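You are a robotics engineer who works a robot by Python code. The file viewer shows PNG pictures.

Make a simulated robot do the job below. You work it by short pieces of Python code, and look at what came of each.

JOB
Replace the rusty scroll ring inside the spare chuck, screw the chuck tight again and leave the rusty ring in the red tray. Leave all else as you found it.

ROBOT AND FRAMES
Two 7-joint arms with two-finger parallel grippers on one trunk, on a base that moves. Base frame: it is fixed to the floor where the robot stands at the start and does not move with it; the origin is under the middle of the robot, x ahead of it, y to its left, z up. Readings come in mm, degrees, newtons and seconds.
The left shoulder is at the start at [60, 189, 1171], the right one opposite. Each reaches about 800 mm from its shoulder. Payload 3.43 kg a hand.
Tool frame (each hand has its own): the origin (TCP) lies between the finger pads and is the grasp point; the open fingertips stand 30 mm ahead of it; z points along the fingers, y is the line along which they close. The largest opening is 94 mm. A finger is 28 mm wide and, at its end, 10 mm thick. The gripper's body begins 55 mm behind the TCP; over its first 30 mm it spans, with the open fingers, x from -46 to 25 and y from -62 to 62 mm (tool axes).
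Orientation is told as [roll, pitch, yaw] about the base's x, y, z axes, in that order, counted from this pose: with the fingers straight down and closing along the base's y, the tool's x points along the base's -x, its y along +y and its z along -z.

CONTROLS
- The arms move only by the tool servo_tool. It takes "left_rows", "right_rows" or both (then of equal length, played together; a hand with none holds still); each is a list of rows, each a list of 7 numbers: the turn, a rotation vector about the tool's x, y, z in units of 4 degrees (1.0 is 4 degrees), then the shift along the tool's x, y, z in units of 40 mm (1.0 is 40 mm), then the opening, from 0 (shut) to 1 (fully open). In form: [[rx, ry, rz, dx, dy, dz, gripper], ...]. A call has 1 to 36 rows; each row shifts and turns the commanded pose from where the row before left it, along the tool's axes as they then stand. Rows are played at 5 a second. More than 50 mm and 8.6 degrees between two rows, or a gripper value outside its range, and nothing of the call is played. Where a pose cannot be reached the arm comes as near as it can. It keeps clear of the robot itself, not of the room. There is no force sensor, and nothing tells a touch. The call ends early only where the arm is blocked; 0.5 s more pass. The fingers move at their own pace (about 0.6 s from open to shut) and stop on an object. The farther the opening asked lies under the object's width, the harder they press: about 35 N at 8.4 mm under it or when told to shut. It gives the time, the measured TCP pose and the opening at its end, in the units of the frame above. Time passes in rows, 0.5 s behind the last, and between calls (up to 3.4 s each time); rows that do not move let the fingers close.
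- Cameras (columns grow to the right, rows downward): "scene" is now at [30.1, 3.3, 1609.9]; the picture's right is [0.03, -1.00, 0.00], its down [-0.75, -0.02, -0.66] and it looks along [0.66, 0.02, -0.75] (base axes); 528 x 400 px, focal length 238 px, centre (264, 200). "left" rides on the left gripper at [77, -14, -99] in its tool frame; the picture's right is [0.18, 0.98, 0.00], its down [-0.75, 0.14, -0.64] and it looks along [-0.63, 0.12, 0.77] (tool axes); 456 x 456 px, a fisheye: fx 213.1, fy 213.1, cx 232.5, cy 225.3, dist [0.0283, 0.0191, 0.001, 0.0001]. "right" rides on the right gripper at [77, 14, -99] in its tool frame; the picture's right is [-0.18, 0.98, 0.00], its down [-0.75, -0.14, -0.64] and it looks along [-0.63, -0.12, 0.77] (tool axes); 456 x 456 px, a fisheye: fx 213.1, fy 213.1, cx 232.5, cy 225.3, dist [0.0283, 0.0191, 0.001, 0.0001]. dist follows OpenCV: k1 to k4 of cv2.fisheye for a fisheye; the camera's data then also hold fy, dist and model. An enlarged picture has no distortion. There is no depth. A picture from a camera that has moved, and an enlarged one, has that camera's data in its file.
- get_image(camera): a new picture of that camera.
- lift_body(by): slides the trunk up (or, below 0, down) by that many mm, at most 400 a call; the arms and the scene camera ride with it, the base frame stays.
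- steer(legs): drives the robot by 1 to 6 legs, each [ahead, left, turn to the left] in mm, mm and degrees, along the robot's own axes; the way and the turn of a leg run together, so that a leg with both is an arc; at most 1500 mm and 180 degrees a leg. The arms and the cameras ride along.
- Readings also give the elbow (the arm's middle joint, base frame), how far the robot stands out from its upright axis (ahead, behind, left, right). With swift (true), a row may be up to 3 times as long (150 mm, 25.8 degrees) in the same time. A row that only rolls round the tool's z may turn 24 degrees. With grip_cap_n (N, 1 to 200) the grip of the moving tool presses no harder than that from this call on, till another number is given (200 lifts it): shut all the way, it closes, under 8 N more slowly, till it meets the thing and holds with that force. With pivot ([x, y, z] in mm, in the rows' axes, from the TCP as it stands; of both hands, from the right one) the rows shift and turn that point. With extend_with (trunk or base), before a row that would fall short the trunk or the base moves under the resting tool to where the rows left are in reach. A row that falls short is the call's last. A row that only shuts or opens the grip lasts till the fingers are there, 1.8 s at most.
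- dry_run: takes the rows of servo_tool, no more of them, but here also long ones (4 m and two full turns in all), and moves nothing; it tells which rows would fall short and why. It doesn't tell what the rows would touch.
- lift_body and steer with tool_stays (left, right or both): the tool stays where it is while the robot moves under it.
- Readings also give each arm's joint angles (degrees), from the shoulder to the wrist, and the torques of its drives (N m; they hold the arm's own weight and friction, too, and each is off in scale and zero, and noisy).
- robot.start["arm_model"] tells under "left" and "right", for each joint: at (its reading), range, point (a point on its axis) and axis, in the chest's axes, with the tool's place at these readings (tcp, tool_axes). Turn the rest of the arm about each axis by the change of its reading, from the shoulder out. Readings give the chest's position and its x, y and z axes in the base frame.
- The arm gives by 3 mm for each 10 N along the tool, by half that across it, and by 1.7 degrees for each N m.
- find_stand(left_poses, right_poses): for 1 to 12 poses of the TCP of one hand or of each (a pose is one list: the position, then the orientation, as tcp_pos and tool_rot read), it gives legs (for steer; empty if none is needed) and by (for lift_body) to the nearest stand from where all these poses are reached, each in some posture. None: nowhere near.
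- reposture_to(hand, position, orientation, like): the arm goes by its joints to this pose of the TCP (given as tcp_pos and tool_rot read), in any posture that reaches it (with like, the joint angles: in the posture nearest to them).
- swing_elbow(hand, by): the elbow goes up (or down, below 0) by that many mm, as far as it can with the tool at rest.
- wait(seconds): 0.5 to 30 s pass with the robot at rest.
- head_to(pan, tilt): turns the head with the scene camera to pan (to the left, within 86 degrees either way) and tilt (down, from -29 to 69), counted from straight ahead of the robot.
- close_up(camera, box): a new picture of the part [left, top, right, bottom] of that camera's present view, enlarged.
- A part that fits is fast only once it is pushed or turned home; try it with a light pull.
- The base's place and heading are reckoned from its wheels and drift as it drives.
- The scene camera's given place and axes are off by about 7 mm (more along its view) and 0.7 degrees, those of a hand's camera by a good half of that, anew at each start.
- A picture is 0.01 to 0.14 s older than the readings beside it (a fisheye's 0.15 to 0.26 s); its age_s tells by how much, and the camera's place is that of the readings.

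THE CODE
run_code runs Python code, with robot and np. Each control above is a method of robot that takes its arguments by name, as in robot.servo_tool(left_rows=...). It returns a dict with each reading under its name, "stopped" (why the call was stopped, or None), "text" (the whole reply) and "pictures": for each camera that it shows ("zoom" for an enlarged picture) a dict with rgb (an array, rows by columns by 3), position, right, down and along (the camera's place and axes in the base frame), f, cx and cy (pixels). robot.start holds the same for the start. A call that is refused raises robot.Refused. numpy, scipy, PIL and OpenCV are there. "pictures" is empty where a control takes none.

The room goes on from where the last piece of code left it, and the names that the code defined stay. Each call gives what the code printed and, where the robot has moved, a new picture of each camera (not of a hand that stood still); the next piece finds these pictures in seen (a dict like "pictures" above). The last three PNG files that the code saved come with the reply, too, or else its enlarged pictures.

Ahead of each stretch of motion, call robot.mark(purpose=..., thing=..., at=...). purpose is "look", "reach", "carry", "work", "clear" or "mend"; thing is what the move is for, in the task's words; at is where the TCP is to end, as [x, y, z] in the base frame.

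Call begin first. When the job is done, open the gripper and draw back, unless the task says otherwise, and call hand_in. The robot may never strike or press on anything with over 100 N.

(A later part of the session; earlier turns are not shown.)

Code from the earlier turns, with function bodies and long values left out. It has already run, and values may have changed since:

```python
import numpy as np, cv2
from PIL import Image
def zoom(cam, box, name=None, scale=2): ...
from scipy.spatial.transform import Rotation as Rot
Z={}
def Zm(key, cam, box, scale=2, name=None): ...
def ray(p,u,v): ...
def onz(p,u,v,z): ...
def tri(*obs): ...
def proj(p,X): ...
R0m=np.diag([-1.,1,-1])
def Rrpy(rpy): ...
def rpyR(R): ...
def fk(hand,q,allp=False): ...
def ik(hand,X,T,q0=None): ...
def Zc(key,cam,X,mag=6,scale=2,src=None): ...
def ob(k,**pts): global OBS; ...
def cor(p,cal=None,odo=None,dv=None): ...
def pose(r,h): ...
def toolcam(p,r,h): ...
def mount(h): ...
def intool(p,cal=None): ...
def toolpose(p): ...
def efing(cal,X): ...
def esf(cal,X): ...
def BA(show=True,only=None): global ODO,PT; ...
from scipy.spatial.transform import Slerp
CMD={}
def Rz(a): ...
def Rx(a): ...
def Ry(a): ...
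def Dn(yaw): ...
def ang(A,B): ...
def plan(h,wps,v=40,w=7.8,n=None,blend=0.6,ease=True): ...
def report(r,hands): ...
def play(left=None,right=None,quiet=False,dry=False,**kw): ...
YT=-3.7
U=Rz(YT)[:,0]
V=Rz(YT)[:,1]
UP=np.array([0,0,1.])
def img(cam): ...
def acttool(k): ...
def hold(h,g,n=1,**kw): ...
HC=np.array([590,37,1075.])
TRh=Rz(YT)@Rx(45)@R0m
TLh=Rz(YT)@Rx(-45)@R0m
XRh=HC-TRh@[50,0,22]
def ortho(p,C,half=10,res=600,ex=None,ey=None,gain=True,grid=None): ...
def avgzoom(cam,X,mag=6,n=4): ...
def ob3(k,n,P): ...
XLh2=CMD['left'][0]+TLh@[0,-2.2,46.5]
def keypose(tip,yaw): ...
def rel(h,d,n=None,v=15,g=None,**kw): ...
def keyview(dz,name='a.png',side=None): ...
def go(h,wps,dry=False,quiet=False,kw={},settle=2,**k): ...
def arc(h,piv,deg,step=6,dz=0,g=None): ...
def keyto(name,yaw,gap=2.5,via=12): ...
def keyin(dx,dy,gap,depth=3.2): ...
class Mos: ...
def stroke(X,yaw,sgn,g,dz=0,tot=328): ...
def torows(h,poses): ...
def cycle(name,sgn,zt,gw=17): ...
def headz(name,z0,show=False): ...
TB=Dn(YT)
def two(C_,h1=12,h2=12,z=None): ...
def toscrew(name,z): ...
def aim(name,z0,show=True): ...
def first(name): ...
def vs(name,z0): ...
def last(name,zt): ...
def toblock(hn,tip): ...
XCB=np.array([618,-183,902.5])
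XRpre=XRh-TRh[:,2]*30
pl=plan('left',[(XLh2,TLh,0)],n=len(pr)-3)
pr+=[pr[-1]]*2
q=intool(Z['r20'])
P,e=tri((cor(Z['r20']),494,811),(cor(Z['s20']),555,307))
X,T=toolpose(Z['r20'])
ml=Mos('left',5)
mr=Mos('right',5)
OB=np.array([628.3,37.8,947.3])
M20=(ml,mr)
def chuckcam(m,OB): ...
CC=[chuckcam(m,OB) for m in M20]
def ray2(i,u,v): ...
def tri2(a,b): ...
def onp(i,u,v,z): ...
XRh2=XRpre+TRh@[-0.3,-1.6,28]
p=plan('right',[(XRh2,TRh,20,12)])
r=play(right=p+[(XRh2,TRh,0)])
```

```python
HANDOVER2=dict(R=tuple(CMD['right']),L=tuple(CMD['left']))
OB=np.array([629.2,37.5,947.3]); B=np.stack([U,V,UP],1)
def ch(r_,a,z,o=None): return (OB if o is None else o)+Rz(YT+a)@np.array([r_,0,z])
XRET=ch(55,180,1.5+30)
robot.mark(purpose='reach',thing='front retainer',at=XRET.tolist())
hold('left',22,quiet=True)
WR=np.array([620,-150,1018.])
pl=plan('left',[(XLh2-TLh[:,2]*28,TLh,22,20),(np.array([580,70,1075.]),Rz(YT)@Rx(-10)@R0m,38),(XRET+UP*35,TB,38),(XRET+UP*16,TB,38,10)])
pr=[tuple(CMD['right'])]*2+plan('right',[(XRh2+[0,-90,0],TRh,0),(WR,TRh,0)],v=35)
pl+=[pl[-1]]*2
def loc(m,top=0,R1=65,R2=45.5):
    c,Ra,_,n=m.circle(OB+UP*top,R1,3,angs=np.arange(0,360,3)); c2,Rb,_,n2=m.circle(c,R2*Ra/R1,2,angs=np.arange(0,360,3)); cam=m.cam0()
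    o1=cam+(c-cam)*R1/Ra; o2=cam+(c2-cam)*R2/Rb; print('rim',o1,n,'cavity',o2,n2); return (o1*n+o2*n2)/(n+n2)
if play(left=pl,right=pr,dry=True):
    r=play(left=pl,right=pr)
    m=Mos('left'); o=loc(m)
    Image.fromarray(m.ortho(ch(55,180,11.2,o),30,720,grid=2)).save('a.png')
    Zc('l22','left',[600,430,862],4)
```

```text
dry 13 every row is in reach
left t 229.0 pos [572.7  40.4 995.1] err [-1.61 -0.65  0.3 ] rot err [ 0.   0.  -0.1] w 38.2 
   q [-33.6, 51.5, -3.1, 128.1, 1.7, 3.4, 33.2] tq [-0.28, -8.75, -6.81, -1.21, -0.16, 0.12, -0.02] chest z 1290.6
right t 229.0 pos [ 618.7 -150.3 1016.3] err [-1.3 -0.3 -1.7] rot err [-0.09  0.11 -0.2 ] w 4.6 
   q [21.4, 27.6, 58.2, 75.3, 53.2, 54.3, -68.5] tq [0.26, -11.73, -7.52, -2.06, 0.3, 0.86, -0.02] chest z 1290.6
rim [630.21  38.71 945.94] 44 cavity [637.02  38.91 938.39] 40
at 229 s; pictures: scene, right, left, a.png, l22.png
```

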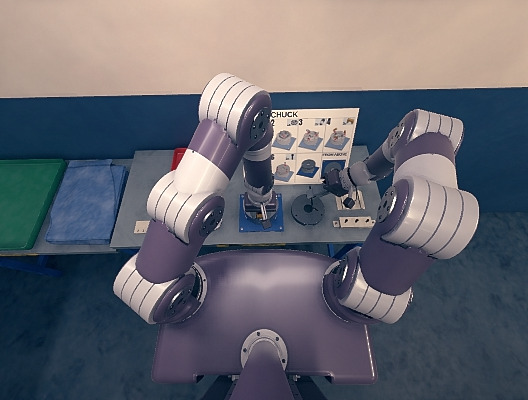

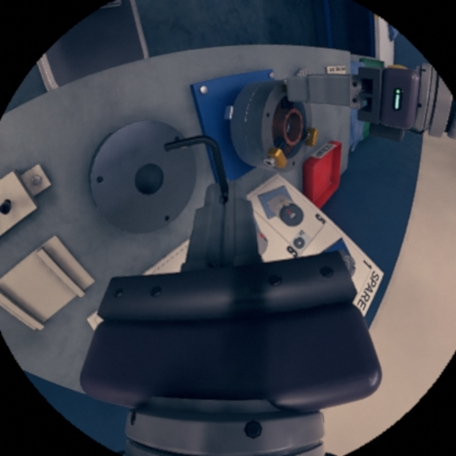

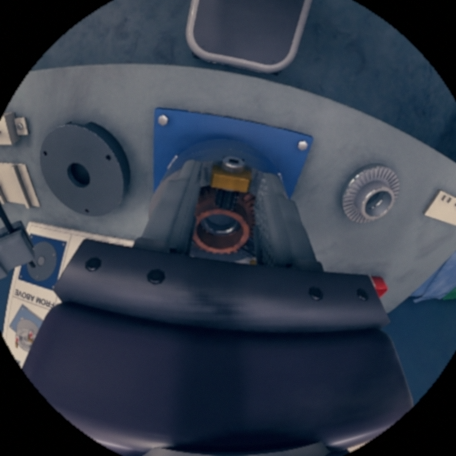

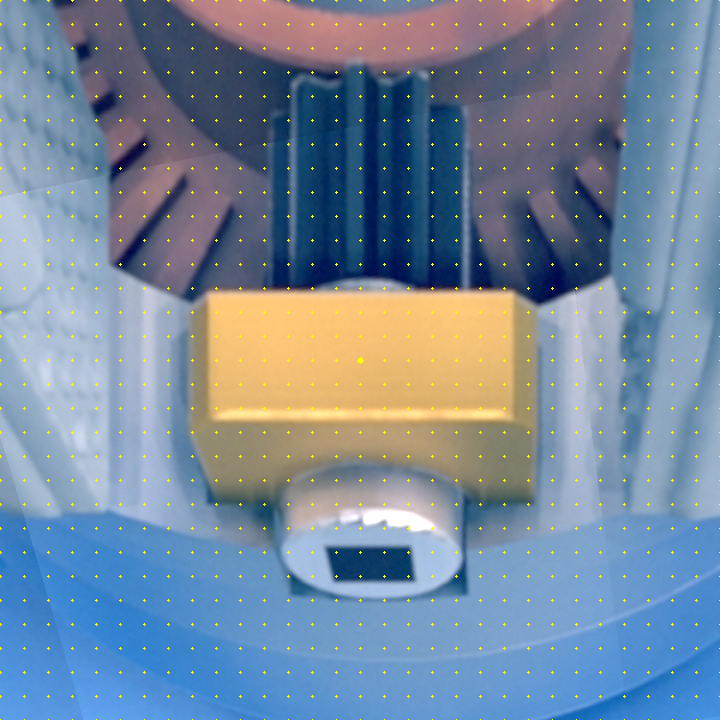

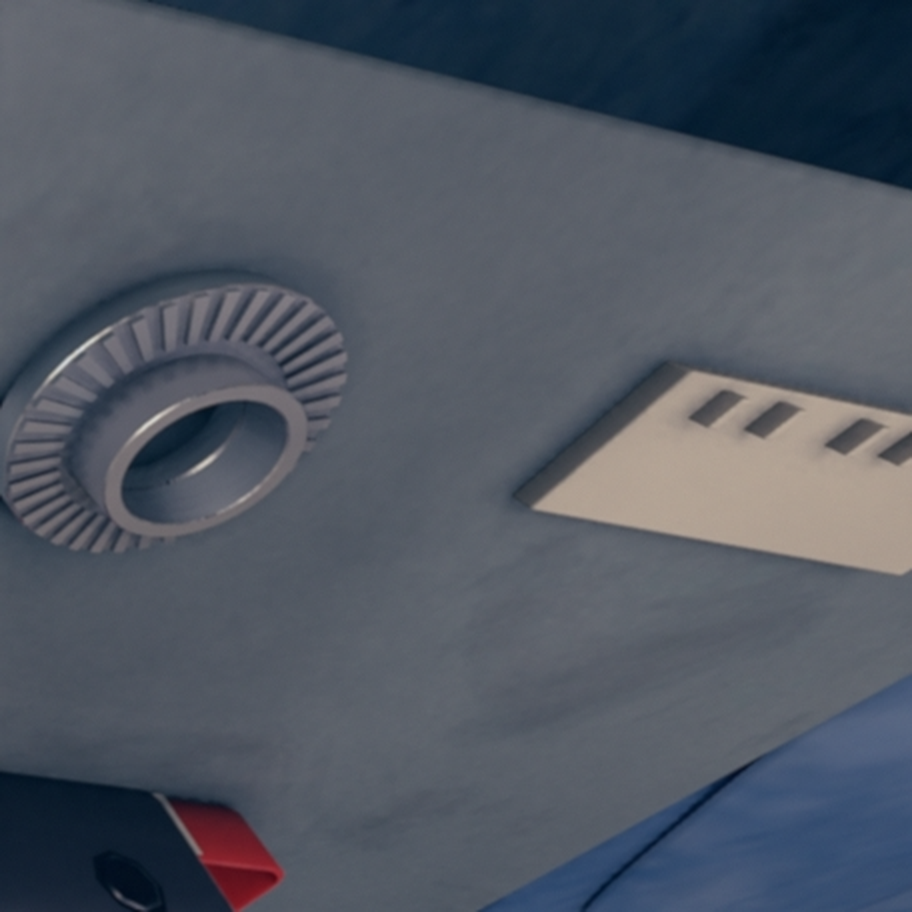

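```python
XG=np.array([575.7,41.8,979.5]); GRET={180:XG.copy()}
r=go('left',[(XG+UP*8,TB,37,5),(XG,TB,36,5)],blend=0,ease=False,settle=0,quiet=True)
r=hold('left',0,grip_cap_n=20)
Zc('l23','left',XG-UP*25,4); 
robot.mark(purpose='carry',thing='front retainer, to the bench by the rack',at=[690,330,895])
r=go('left',[(XG+UP*8,TB,0,3),(XG+UP*24,TB,0,8)],blend=0,ease=False,settle=2)
Zc('l24','left',XG-UP*15,4); Zc('r24','right',XG-UP*20,5)
```

```text
left t 231.1 pos [574.7  41.8 980. ] err [-1.   0.   0.5] rot err [ 0.21  0.09 -0.2 ] w 27.3 
   q [-33.3, 54.0, -2.3, 126.3, 0.6, 2.0, 34.0] tq [0.06, -8.87, -6.59, -0.88, -0.14, 0.08, 0.0] chest z 1290.5
left t 232.6 pos [ 574.6   42.7 1002.8] err [-1.1  0.9 -0.7] rot err [ 0.11  0.09 -0.2 ] w 27.3 
   q [-33.3, 49.9, -3.0, 128.4, 0.1, 4.8, 34.6] tq [-0.42, -8.42, -6.65, -1.35, -0.13, 0.0, 0.01] chest z 1290.6
at 233 s; pictures: scene, left, l23.png, l24.png, r24.png
```

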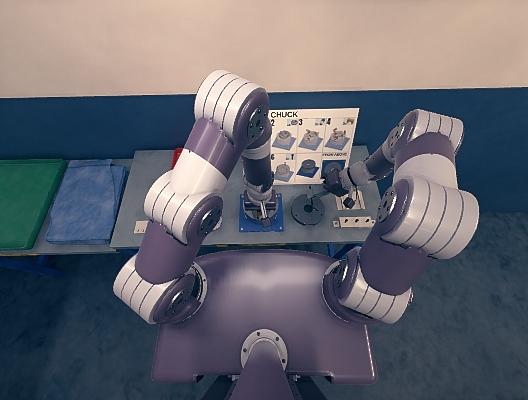

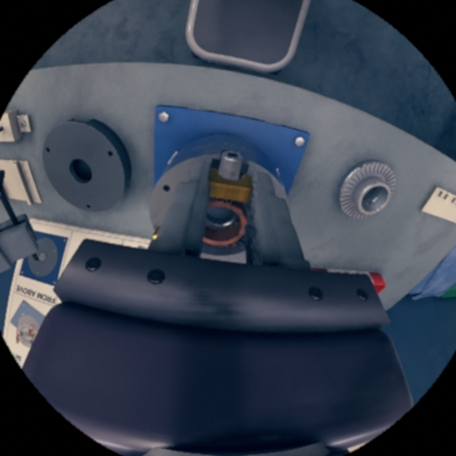

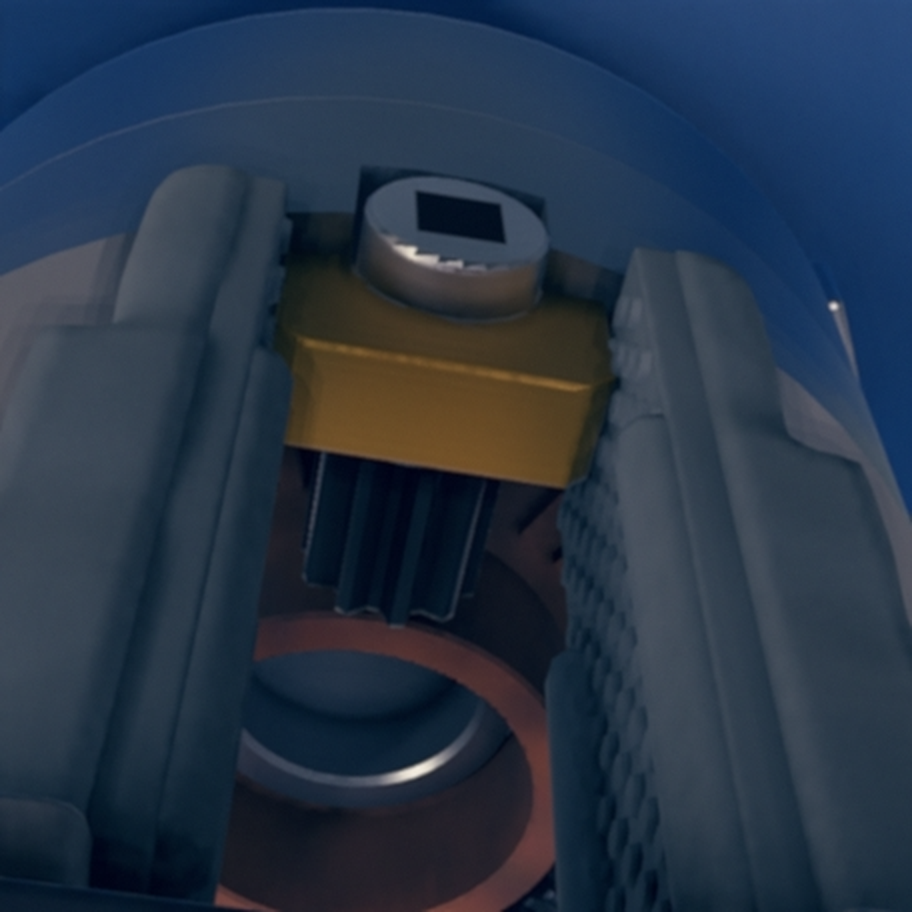

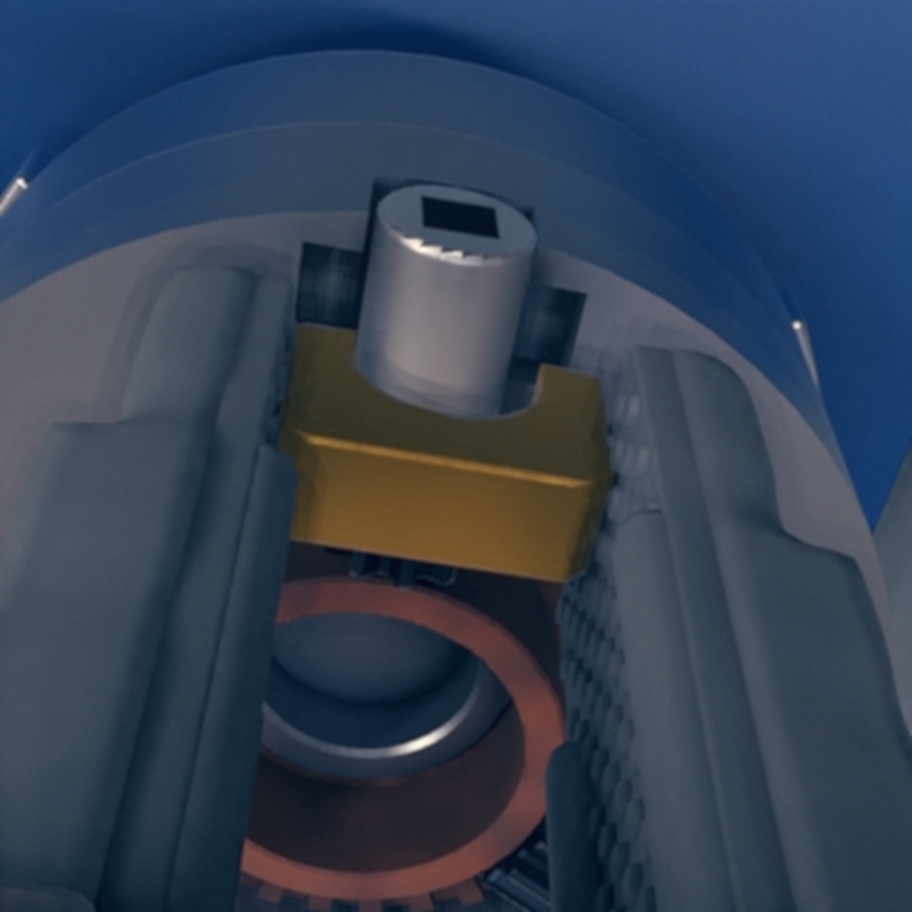

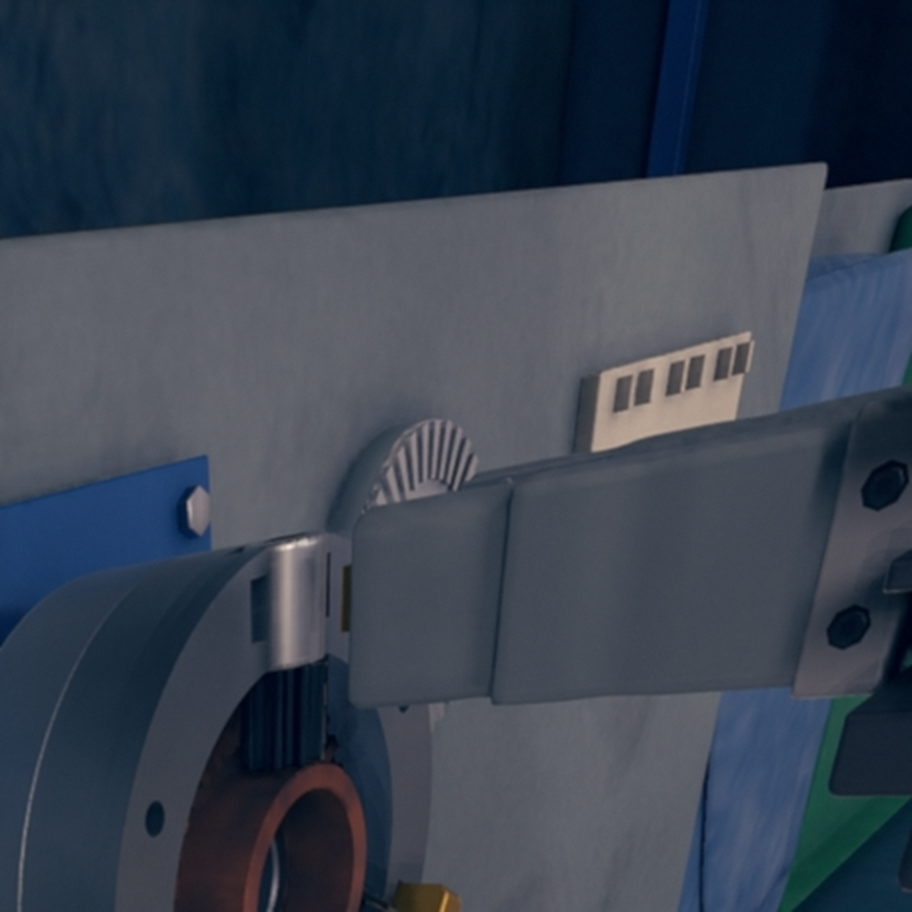

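```python
q=intool(Z['l24']); X,T,_=CMD['left']
def byw(q,a,b,w):
    zs=np.arange(0,160,0.05); d=[np.linalg.norm(onz(q,*a,z)-onz(q,*b,z)) for z in zs]; z=zs[np.abs(np.array(d)-w).argmin()]; return onz(q,*a,z),onz(q,*b,z)
def onx(q,u,v,x): o,d=ray(q,u,v); return o+d*(x-o[0])/d[0]
zt=X[2]-947.5
print('top front',onz(q,300,436,20.8),onz(q,590,483,20.8),'rear',onz(q,565,580,20.8))
xf=onz(q,445,460,20.8)[0]; print('bottom',onx(q,298,322,xf),onx(q,600,380,xf),onx(q,542,366,xf),'arch',onx(q,440,412,xf))
print('pocket',onz(q,302,243,zt),onz(q,587,293,zt),onz(q,573,366,zt),onz(q,296,318,zt))
q=cor(Z['l22']); print([onz(q,*uv,865) for uv in ((692,371),(530,510),(903,574))], onz(q,207,460,891))
```

```text
top front [  4.9  -11.94  20.8 ] [ 5.12 12.22 20.8 ] rear [-4.66 12.4  20.8 ]
bottom [  4.96 -13.81  41.15] [ 4.96 14.4  40.32] [ 4.96  8.92 41.07] arch [ 4.96 -0.51 28.82]
pocket [  6.12 -14.8   56.  ] [ 6.39 13.74 56.  ] [-1.55 14.21 56.  ] [ -1.72 -14.43  56.  ]
[array([573.76, 375.65, 865.  ]), array([623.46, 373.14, 865.  ]), array([631.51, 521.4 , 865.  ])] [605.4  232.43 891.  ]
at 233 s; pictures: none, as the robot has not moved
```

```python
PRET={a:np.array([682,335,0])+V*60*i for i,a in enumerate((180,60,-60))}
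def carry(h,Xto,Tto,g,hi=1035,last=14,v=40,w=10,settle=1,first=0):
    X,T,_=CMD[h]; Xto=np.array(Xto,float); d=Xto-X; d[2]=0; L=np.linalg.norm(d); e=d/L
    sl=Slerp([0,1],Rot.from_matrix([T,Tto])); wps=[]
    if first: wps.append((X+UP*first,T,g,10))
    z0=X[2]+first; z1=Xto[2]+last
    f0=0.15 if hi-z0<60 else 0.3; f1=0.85 if hi-z1<60 else 0.68
    a=X+d*f0; a[2]=max(hi,z0); b=X+d*f1; b[2]=max(hi,z1)
    wps+=[(a,sl(f0).as_matrix(),g),(b,sl(f1+0.1).as_matrix(),g),(Xto+UP*(last+12),Tto,g),(Xto+UP*last*0.4,Tto,g,15),(Xto,Tto,g,4)]
    p=plan(h,wps,v=v,w=w,blend=0.6); return p+[p[-1]]*settle
Xp=PRET[180]+UP*902.5
p=carry('left',Xp,TB,0,hi=1020,w=7.5,settle=2); print(np.array([a[0] for a in p]))
if play(left=p,dry=True):
    r=play(left=p); Zc('l25','left',Xp-UP*35,4); Zc('l26','left',[600,440,865],2.5); Zc('s25','scene',Xp-UP*35-V*30,4)
```

```text
[[ 579.66   52.72 1007.39]
 [ 590.66   83.07 1016.19]
 [ 603.02  117.15 1019.7 ]
 [ 615.56  151.75 1020.  ]
 [ 628.12  186.39 1019.96]
 [ 640.47  220.44 1018.34]
 [ 651.53  250.95 1007.01]
 [ 661.11  277.39  984.57]
 [ 670.32  302.79  959.82]
 [ 678.23  324.61  936.54]
 [ 681.62  333.95  919.09]
 [ 681.99  334.98  908.61]
 [ 682.    335.    903.81]
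 [ 682.    335.    902.5 ]
 [ 682.    335.    902.5 ]
 [ 682.    335.    902.5 ]]
dry 16 every row is in reach
left t 236.6 pos [682.3 333.6 901.7] err [ 0.3 -1.4 -0.8] rot err [ 0.11  0.09 -0.2 ] w 27.3 
   q [19.8, 66.8, 0.7, 106.7, -0.2, 5.8, -18.2] tq [-0.29, -10.62, -7.78, -1.08, 0.01, 0.12, -0.07] chest z 1282.8
at 237 s; pictures: scene, left, l25.png, l26.png, s25.png
```

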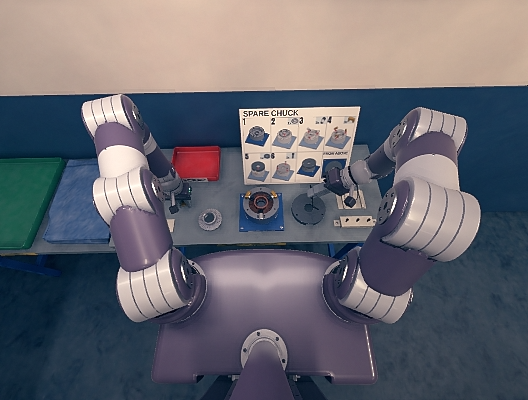

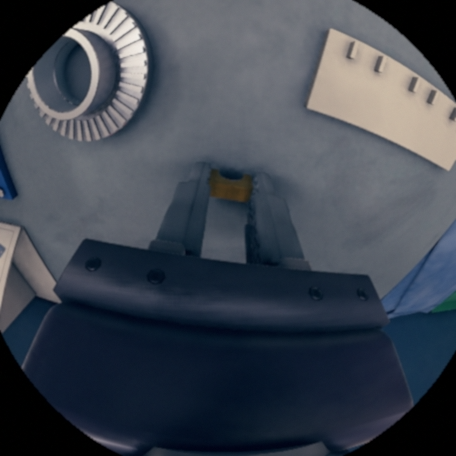

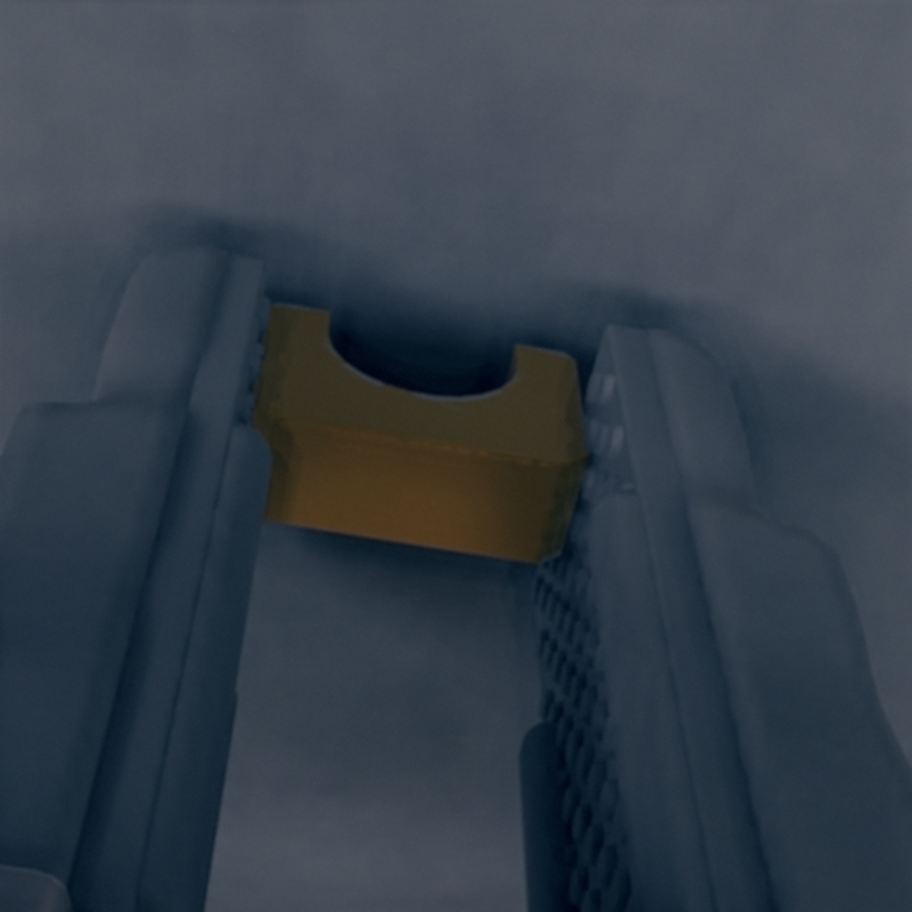

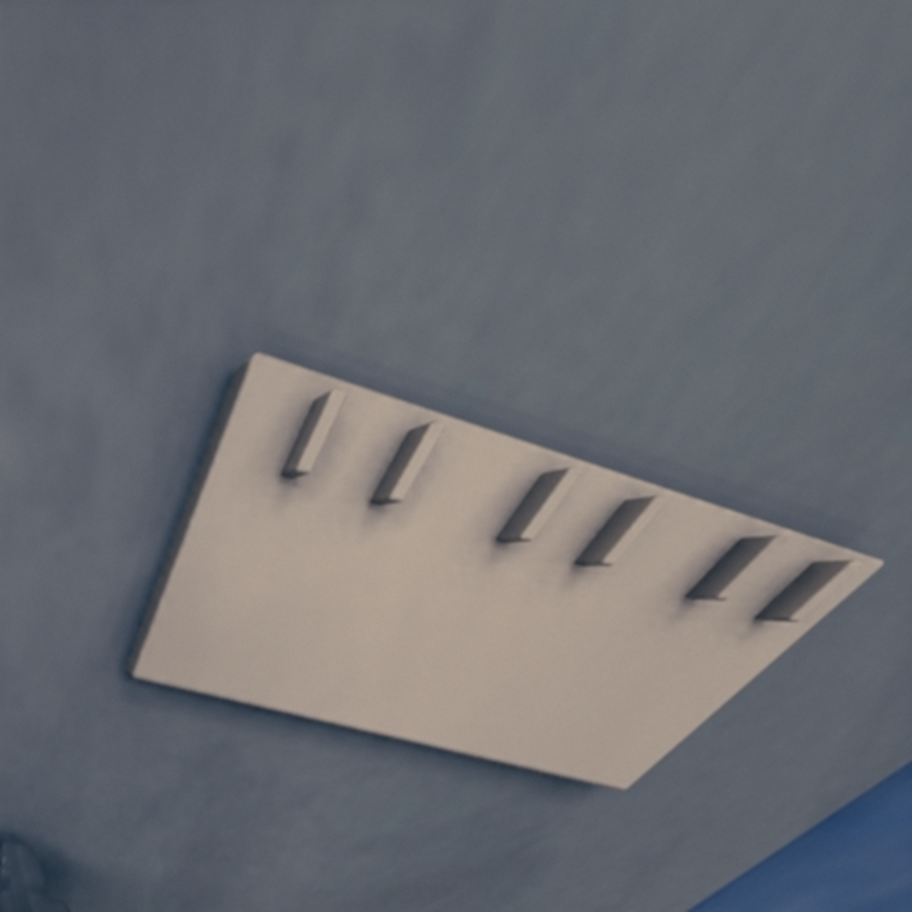

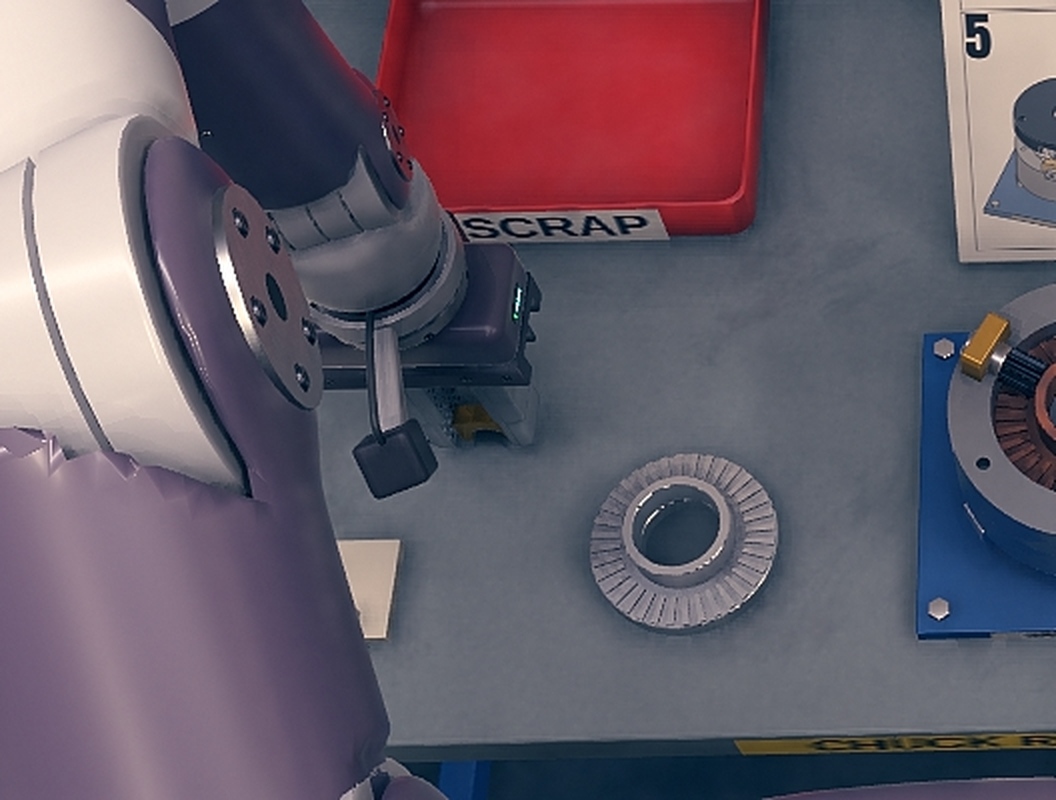

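```python
def cmdcam(p,X,T):
    q=intool(p); q=dict(q); q.update(position=X+T@q['position'],right=T@q['right'],down=T@q['down'],along=T@q['along']); return q
X,T,_=CMD['left']; a=cmdcam(Z['l26'],X,T); b=cor(Z['l22']); s=cor(Z['s25'])
print(tri((a,257,353),(b,692,371),(s,386,638)),tri((a,135,678),(b,530,510),(s,401,540)),tri((a,626,789),(b,903,574)))
for z in (864,866):
    P=[onz(a,*uv,z) for uv in ((257,353),(135,678),(626,789),(883,563))]; print(z,P,np.linalg.norm(P[0]-P[1]),np.linalg.norm(P[1]-P[2]),np.linalg.norm(P[0]-P[3]))
z=865.5
print('rib base',[onz(a,*uv,z) for uv in ((282,474),(371,501),(496,541),(576,564),(686,599),(756,619))])
print('rib front',[onz(a,*uv,z) for uv in ((315,400),(408,431))], 'top',[onz(a,*uv,z+6) for uv in ((297,472),(309,473),(330,391))])
m=Mos('left',4); Image.fromarray(m.ortho([600,448,z],85,1020,grid=10)).save('a.png')
for zz in (888,890): print(m.circle([614,232,zz],25.5,3,sign=-1),m.circle([614,232,zz],20.6,3,sign=1))
```

```text
(array([574.84, 377.58, 863.73]), array([0.96, 0.67, 1.1 ])) (array([624.9 , 374.84, 863.63]), array([1.34, 0.79, 1.4 ])) (array([635.46, 536.  , 858.28]), array([0.11, 0.11]))
864 [array([575.08, 378.48, 864.  ]), array([625.67, 375.87, 864.  ]), array([634.57, 527.23, 864.  ]), array([584.84, 529.68, 864.  ])] 50.66182875112752 151.6188309187716 151.51593856808142
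866 [array([575.65, 377.72, 866.  ]), array([625.48, 375.16, 866.  ]), array([634.24, 524.21, 866.  ]), array([585.26, 526.63, 866.  ])] 49.891034080450396 149.31202538633462 149.21069849187694
rib base [array([588.68, 390.98, 865.5 ]), array([589.98, 411.14, 865.5 ]), array([592.23, 441.62, 865.5 ]), array([593.39, 462.05, 865.5 ]), array([595.6 , 492.48, 865.5 ]), array([596.73, 512.55, 865.5 ])]
rib front [array([579.19, 391.48, 865.5 ]), array([580.54, 411.38, 865.5 ])] top [array([589.2 , 390.77, 871.5 ]), array([589.04, 393.09, 871.5 ]), array([579.49, 390.55, 871.5 ])]
(array([611.27, 236.03, 888.  ]), np.float64(25.23271768323555), np.float64(0.06913789788586257), 79) (array([611.24, 235.93, 888.  ]), np.float64(21.181057884953876), np.float64(0.040991749425364904), 90)
(array([611.31, 237.75, 890.  ]), np.float64(24.773972909057782), np.float64(0.07479163605132752), 81) (array([611.27, 237.65, 890.  ]), np.float64(20.785346608121635), np.float64(0.037531733293474374), 90)
at 237 s; pictures: a.png
```

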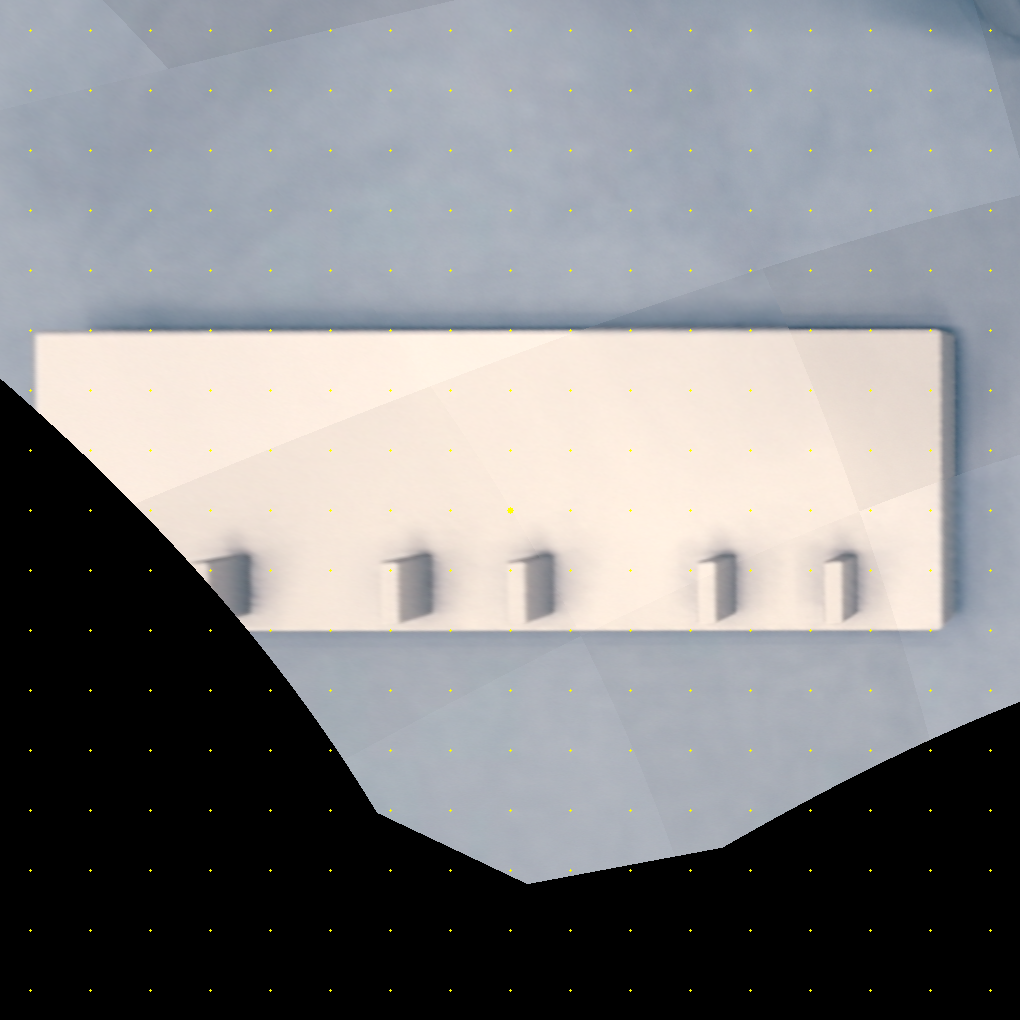

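```python
ZR=899.3
def setdown(h,Xd,g,v=2):
    r=go(h,[(Xd,None,0,v)],blend=0,ease=False,settle=0); X,T,_=CMD[h]; return play(**{h:[(X,T,g)]},quiet=True)
setdown('left',PRET[180]+UP*ZR,37)
OB=np.array([630.3,38.0,947.5])
def fetch(h,Xto,Tto,g,hi=1025,first=25,w=7.5,settle=2,**k):
    X,T,g0=CMD[h]; Xto=np.array(Xto,float); d=Xto-X; d[2]=0; sl=Slerp([0,1],Rot.from_matrix([T,Tto]))
    z0=X[2]+first; f0=0.15 if hi-z0<60 else 0.35; f1=0.85 if hi-Xto[2]<60 else 0.65
    a=X+d*f0; a[2]=max(hi,z0); b=X+d*f1; b[2]=max(hi,Xto[2])
    p=plan(h,[(X+UP*first,T,g0,20),(a,sl(f0+0.05).as_matrix(),g),(b,sl(f1+0.05).as_matrix(),g),(Xto+UP*10,Tto,g),(Xto,Tto,g,8)],w=w,**k); return p+[p[-1]]*settle
Xg=ch(55,60,32); robot.mark(purpose='reach',thing='back left retainer',at=Xg.tolist())
p=fetch('left',Xg+UP*17,Dn(YT+60),38,hi=1015)
def retview(a,z=13.7,half=24):
    m=Mos('left'); e=Rz(YT+a)[:,0]; C_=ch(55,a,z); Image.fromarray(m.ortho(C_,half,720,ex=e,ey=np.cross(UP,e),grid=2)).save('a.png'); return m
if play(left=p,dry=True):
    r=play(left=p); m=retview(60)
    for R_,z in ((65,0),(45.5,0),(20.6,4),(25.5,4)):
        c,Ra,_,n=m.circle(OB+UP*z,R_,2.5,angs=np.arange(0,360,3)); cam=m.cam0(); print(R_,cam+(c-cam)*R_/Ra-UP*z,n)
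    Zc('s26','scene',[660,300,865],5)
```

```text
left t 237.3 pos [682.  335.9 900.3] err [0.  0.9 1. ] rot err [ 0.11  0.09 -0.2 ] w 27.3 
   q [20.0, 67.1, 0.7, 106.4, -0.1, 5.7, -18.5] tq [-0.77, -9.81, -7.42, -1.73, -0.16, 0.02, 0.0] chest z 1282.8
dry 15 every row is in reach
left t 241.6 pos [661.1  83.2 995.9] err [ 0.28 -0.56 -0.6 ] rot err [ 0.08 -0.06 -0.1 ] w 37.6 
   q [-20.0, 50.5, 0.9, 114.1, -0.1, 14.5, 81.5] tq [-0.15, -9.69, -8.0, -1.95, -0.03, 0.07, -0.06] chest z 1282.4
65 [628.65  40.7  946.35] 80
45.5 [628.71  40.72 946.36] 104
20.6 [628.65  40.77 945.93] 114
25.5 [628.61  40.66 945.77] 110
at 242 s; pictures: scene, left, a.png, s26.png
```

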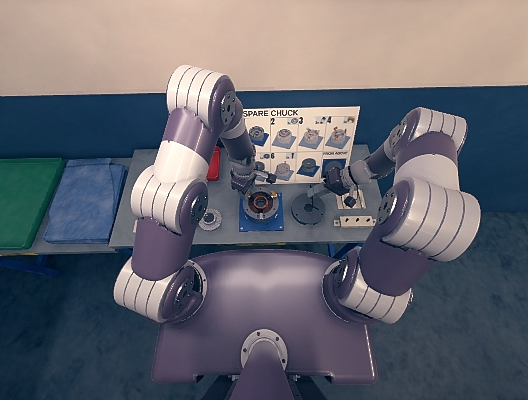

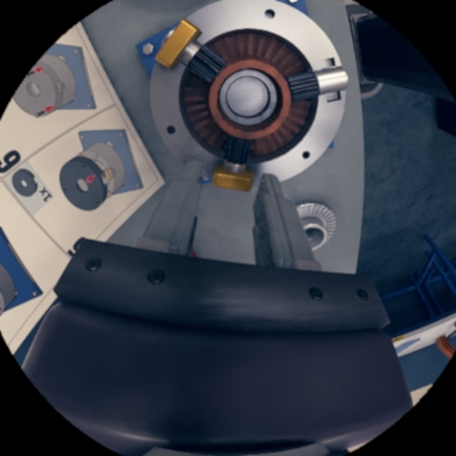

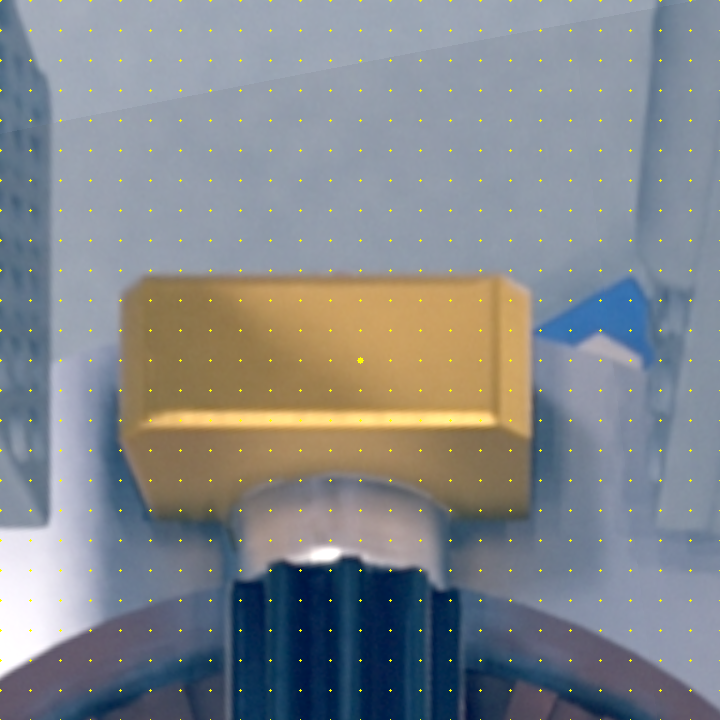

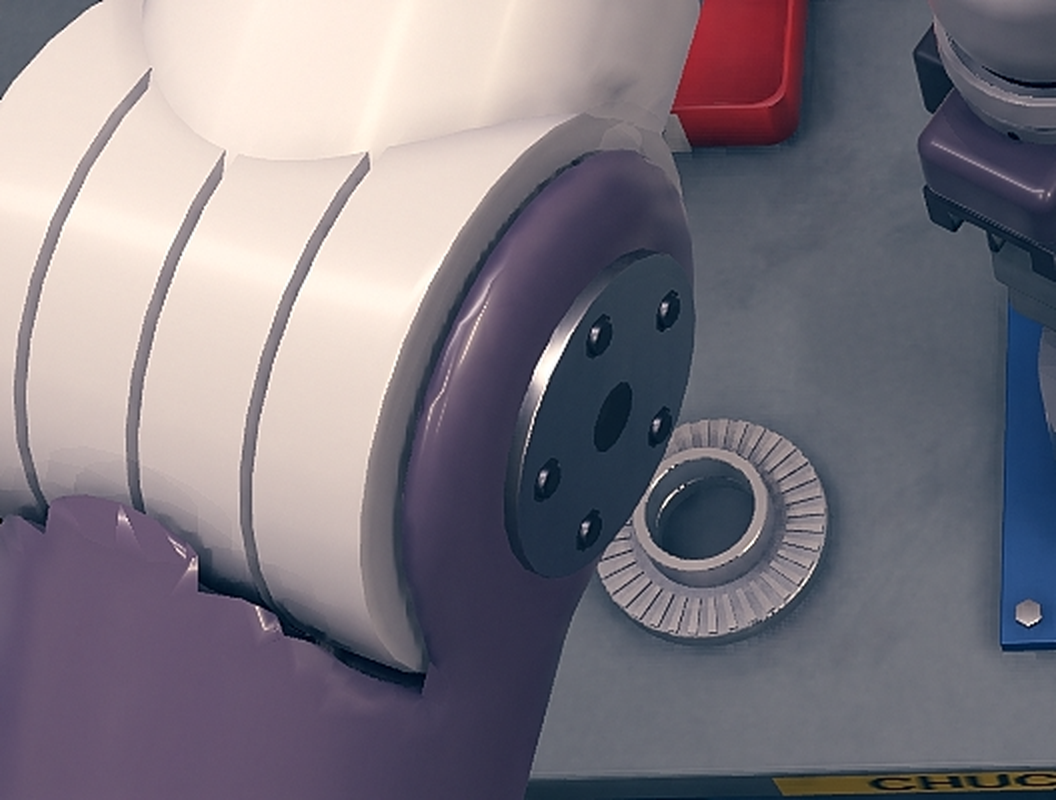

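```python
o=np.array([628.68,40.7,946.3])
Image.fromarray(m.ortho(o,70,1120,grid=5)).save('a.png')
Image.fromarray(m.ortho(ch(48,180,0,o),25,1000,grid=1)).save('b.png'); print(B.T@(m.cam0()-o))
Xg=ch(55,60,32,(o*0.75+OB*0.25)); T=Dn(YT+60); GRET[60]=Xg.copy()
r=go('left',[(Xg+UP*8,T,37,5),(Xg,T,36,5)],blend=0,ease=False,settle=0,quiet=True)
r=hold('left',0,grip_cap_n=20)
robot.mark(purpose='carry',thing='back left retainer, to the bench',at=(PRET[60]+UP*ZR).tolist())
r=go('left',[(Xg+UP*8,T,0,3),(Xg+UP*24,T,0,8)],blend=0,ease=False,settle=0)
Zc('l27','left',Xg-UP*5,4)
```

```text
[  3.92 -19.8  143.15]
left t 244.4 pos [657.1  84.  978. ] err [-2.5  -1.78 -0.6 ] rot err [ 0.08 -0.06  0.  ] w 27.4 
   q [-19.9, 52.7, 2.0, 113.1, -0.3, 12.0, 81.6] tq [-0.48, -8.54, -7.32, -1.74, 0.11, 0.22, -0.22] chest z 1282.4
left t 245.7 pos [ 656.8   83.9 1002.3] err [-2.8  -1.88 -0.3 ] rot err [ 0.22 -0.03  0.  ] w 27.3 
   q [-20.0, 49.0, 1.3, 114.9, -0.6, 14.7, 82.0] tq [-0.32, -9.22, -8.33, -2.71, -0.06, 0.17, -0.02] chest z 1282.4
at 246 s; pictures: scene, left, a.png, b.png, l27.png
```

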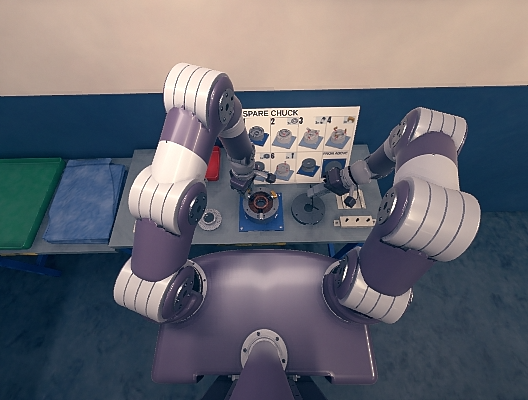

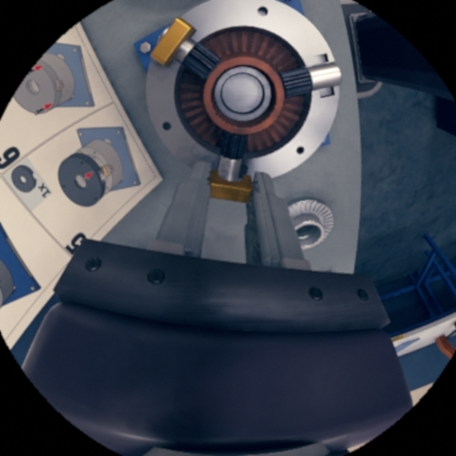

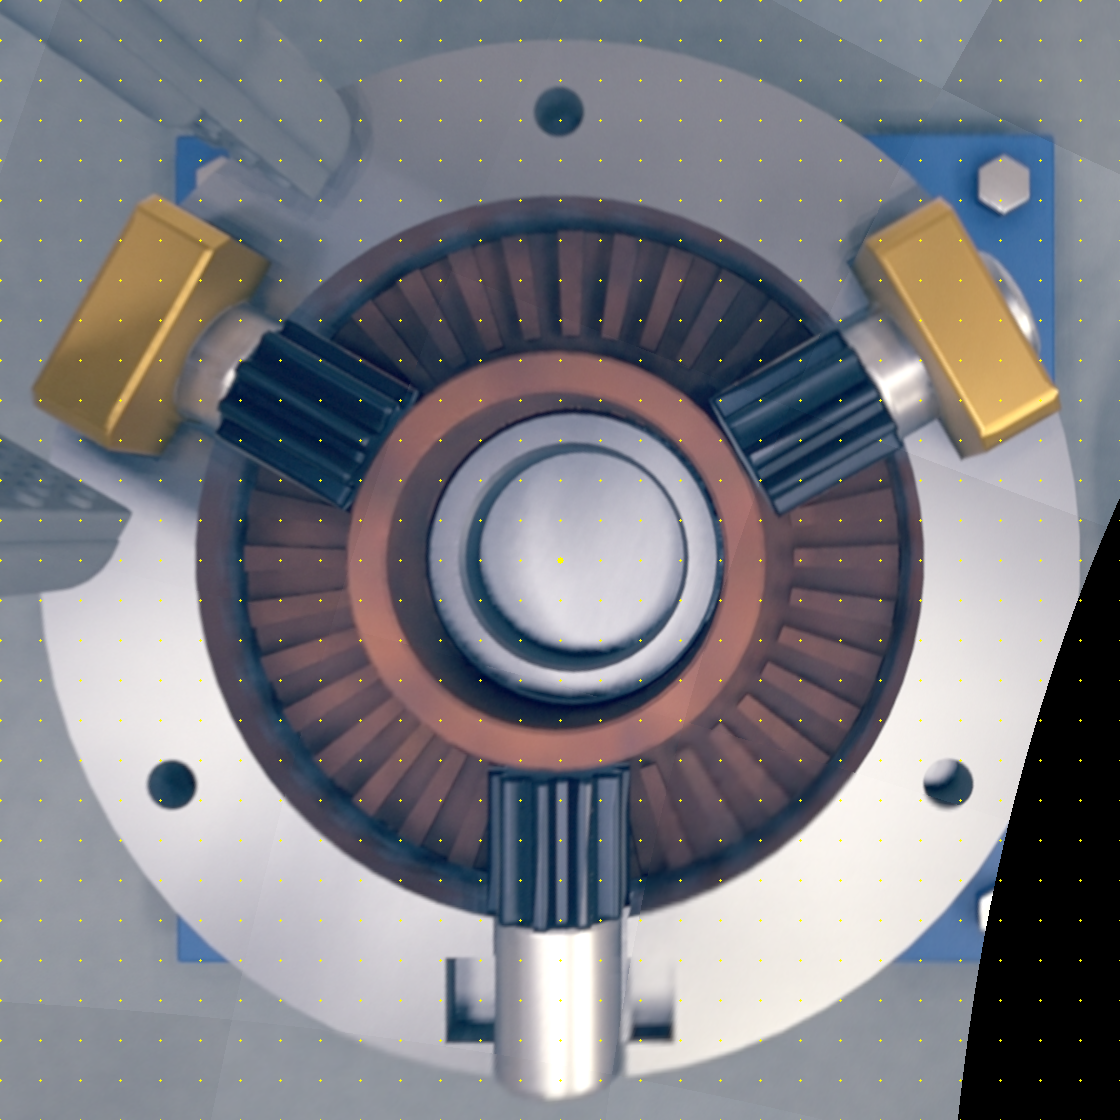

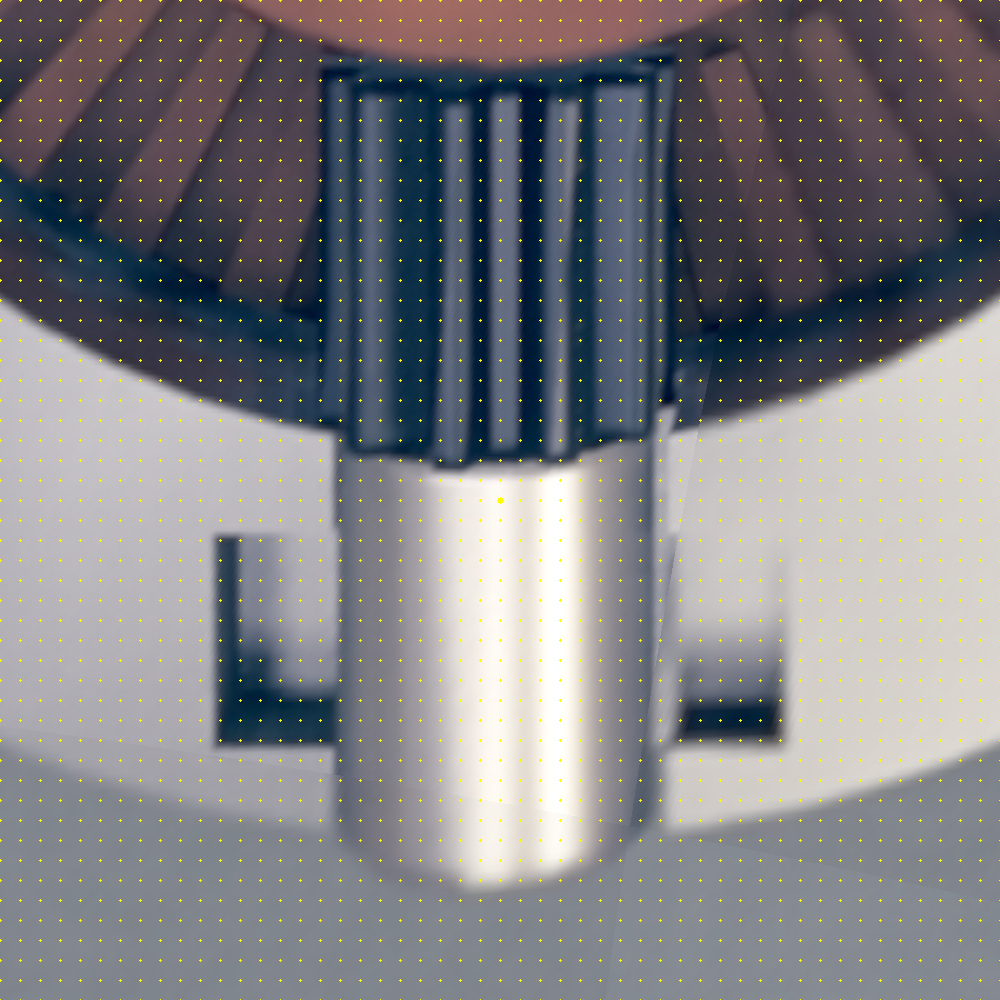

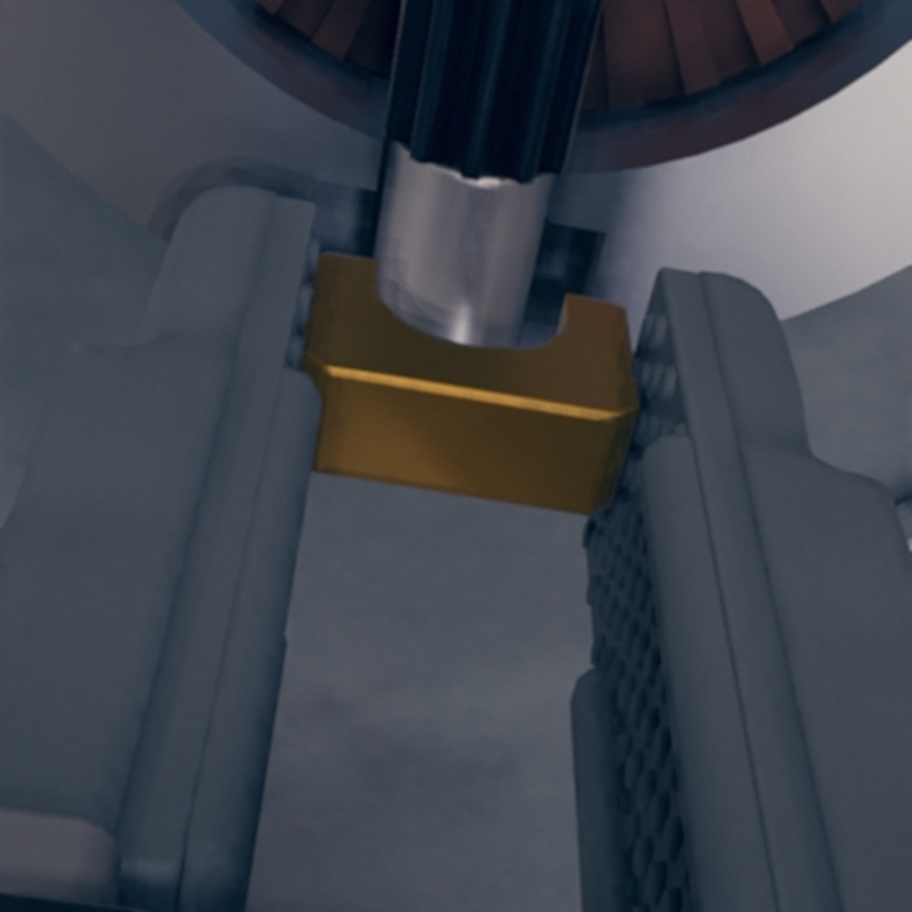

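```python
p=carry('left',PRET[60]+UP*(ZR+0.3),TB,0,hi=1018,w=7.5,settle=0)
def where(m,use=((65,0),(45.5,0),(20.6,3.9+0.4),(25.5,3.9+0.4))):
    out=[]
    for R_,z in use:
        try:
            c,Ra,sd,n=m.circle(OB+UP*z,R_,3,angs=np.arange(0,360,3)); cam=m.cam0(); o=cam+(c-cam)*R_/Ra-UP*z; print('  ',R_,o,n); out.append((o,n))
        except Exception as e: print('  fit failed',R_)
    good=[(o,n) for o,n in out if n>=0.7*max(k for _,k in out)]
    return sum(o*n for o,n in good)/sum(n for o,n in good)
if play(left=p,dry=True):
    r=play(left=p); X,T,_=CMD['left']; r=play(left=[(X,T,37)]*2,quiet=True); Zc('l28','left',X-UP*30,2.5)
    Xg=ch(55,-60,32); robot.mark(purpose='reach',thing='back right retainer',at=Xg.tolist())
    p=fetch('left',Xg+UP*17,Dn(YT-60),38,hi=1018)
    if play(left=p,dry=True):
        r=play(left=p); m=retview(-60); o=where(m); print(o)
```

```text
dry 14 every row is in reach
left t 249.5 pos [684.8 394.8 900.1] err [-1.07 -0.07  0.5 ] rot err [0.21 0.19 0.3 ] w 27.3 
   q [28.2, 65.7, 5.7, 97.9, -0.7, 10.7, -25.8] tq [-0.64, -10.54, -8.02, -1.33, 0.02, 0.02, 0.04] chest z 1282.8
dry 17 every row is in reach
left t 254.3 pos [654.7 -12.1 996.5] err [ 0.03 -0.79  0.  ] rot err [-0.09  0.18  0.2 ] w 37.2 
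   q [-32.3, 51.7, 5.1, 100.3, 0.4, 22.8, -26.3] tq [0.19, -10.5, -8.81, -3.05, -0.05, 0.07, -0.07] chest z 1281.6
   65 [629.7   39.72 945.85] 82
   45.5 [629.71  39.72 945.89] 104
   20.6 [629.71  39.69 945.05] 120
   25.5 [629.6   39.59 944.97] 100
[629.67  39.67 945.3 ]
at 254 s; pictures: scene, left, l28.png, a.png
```

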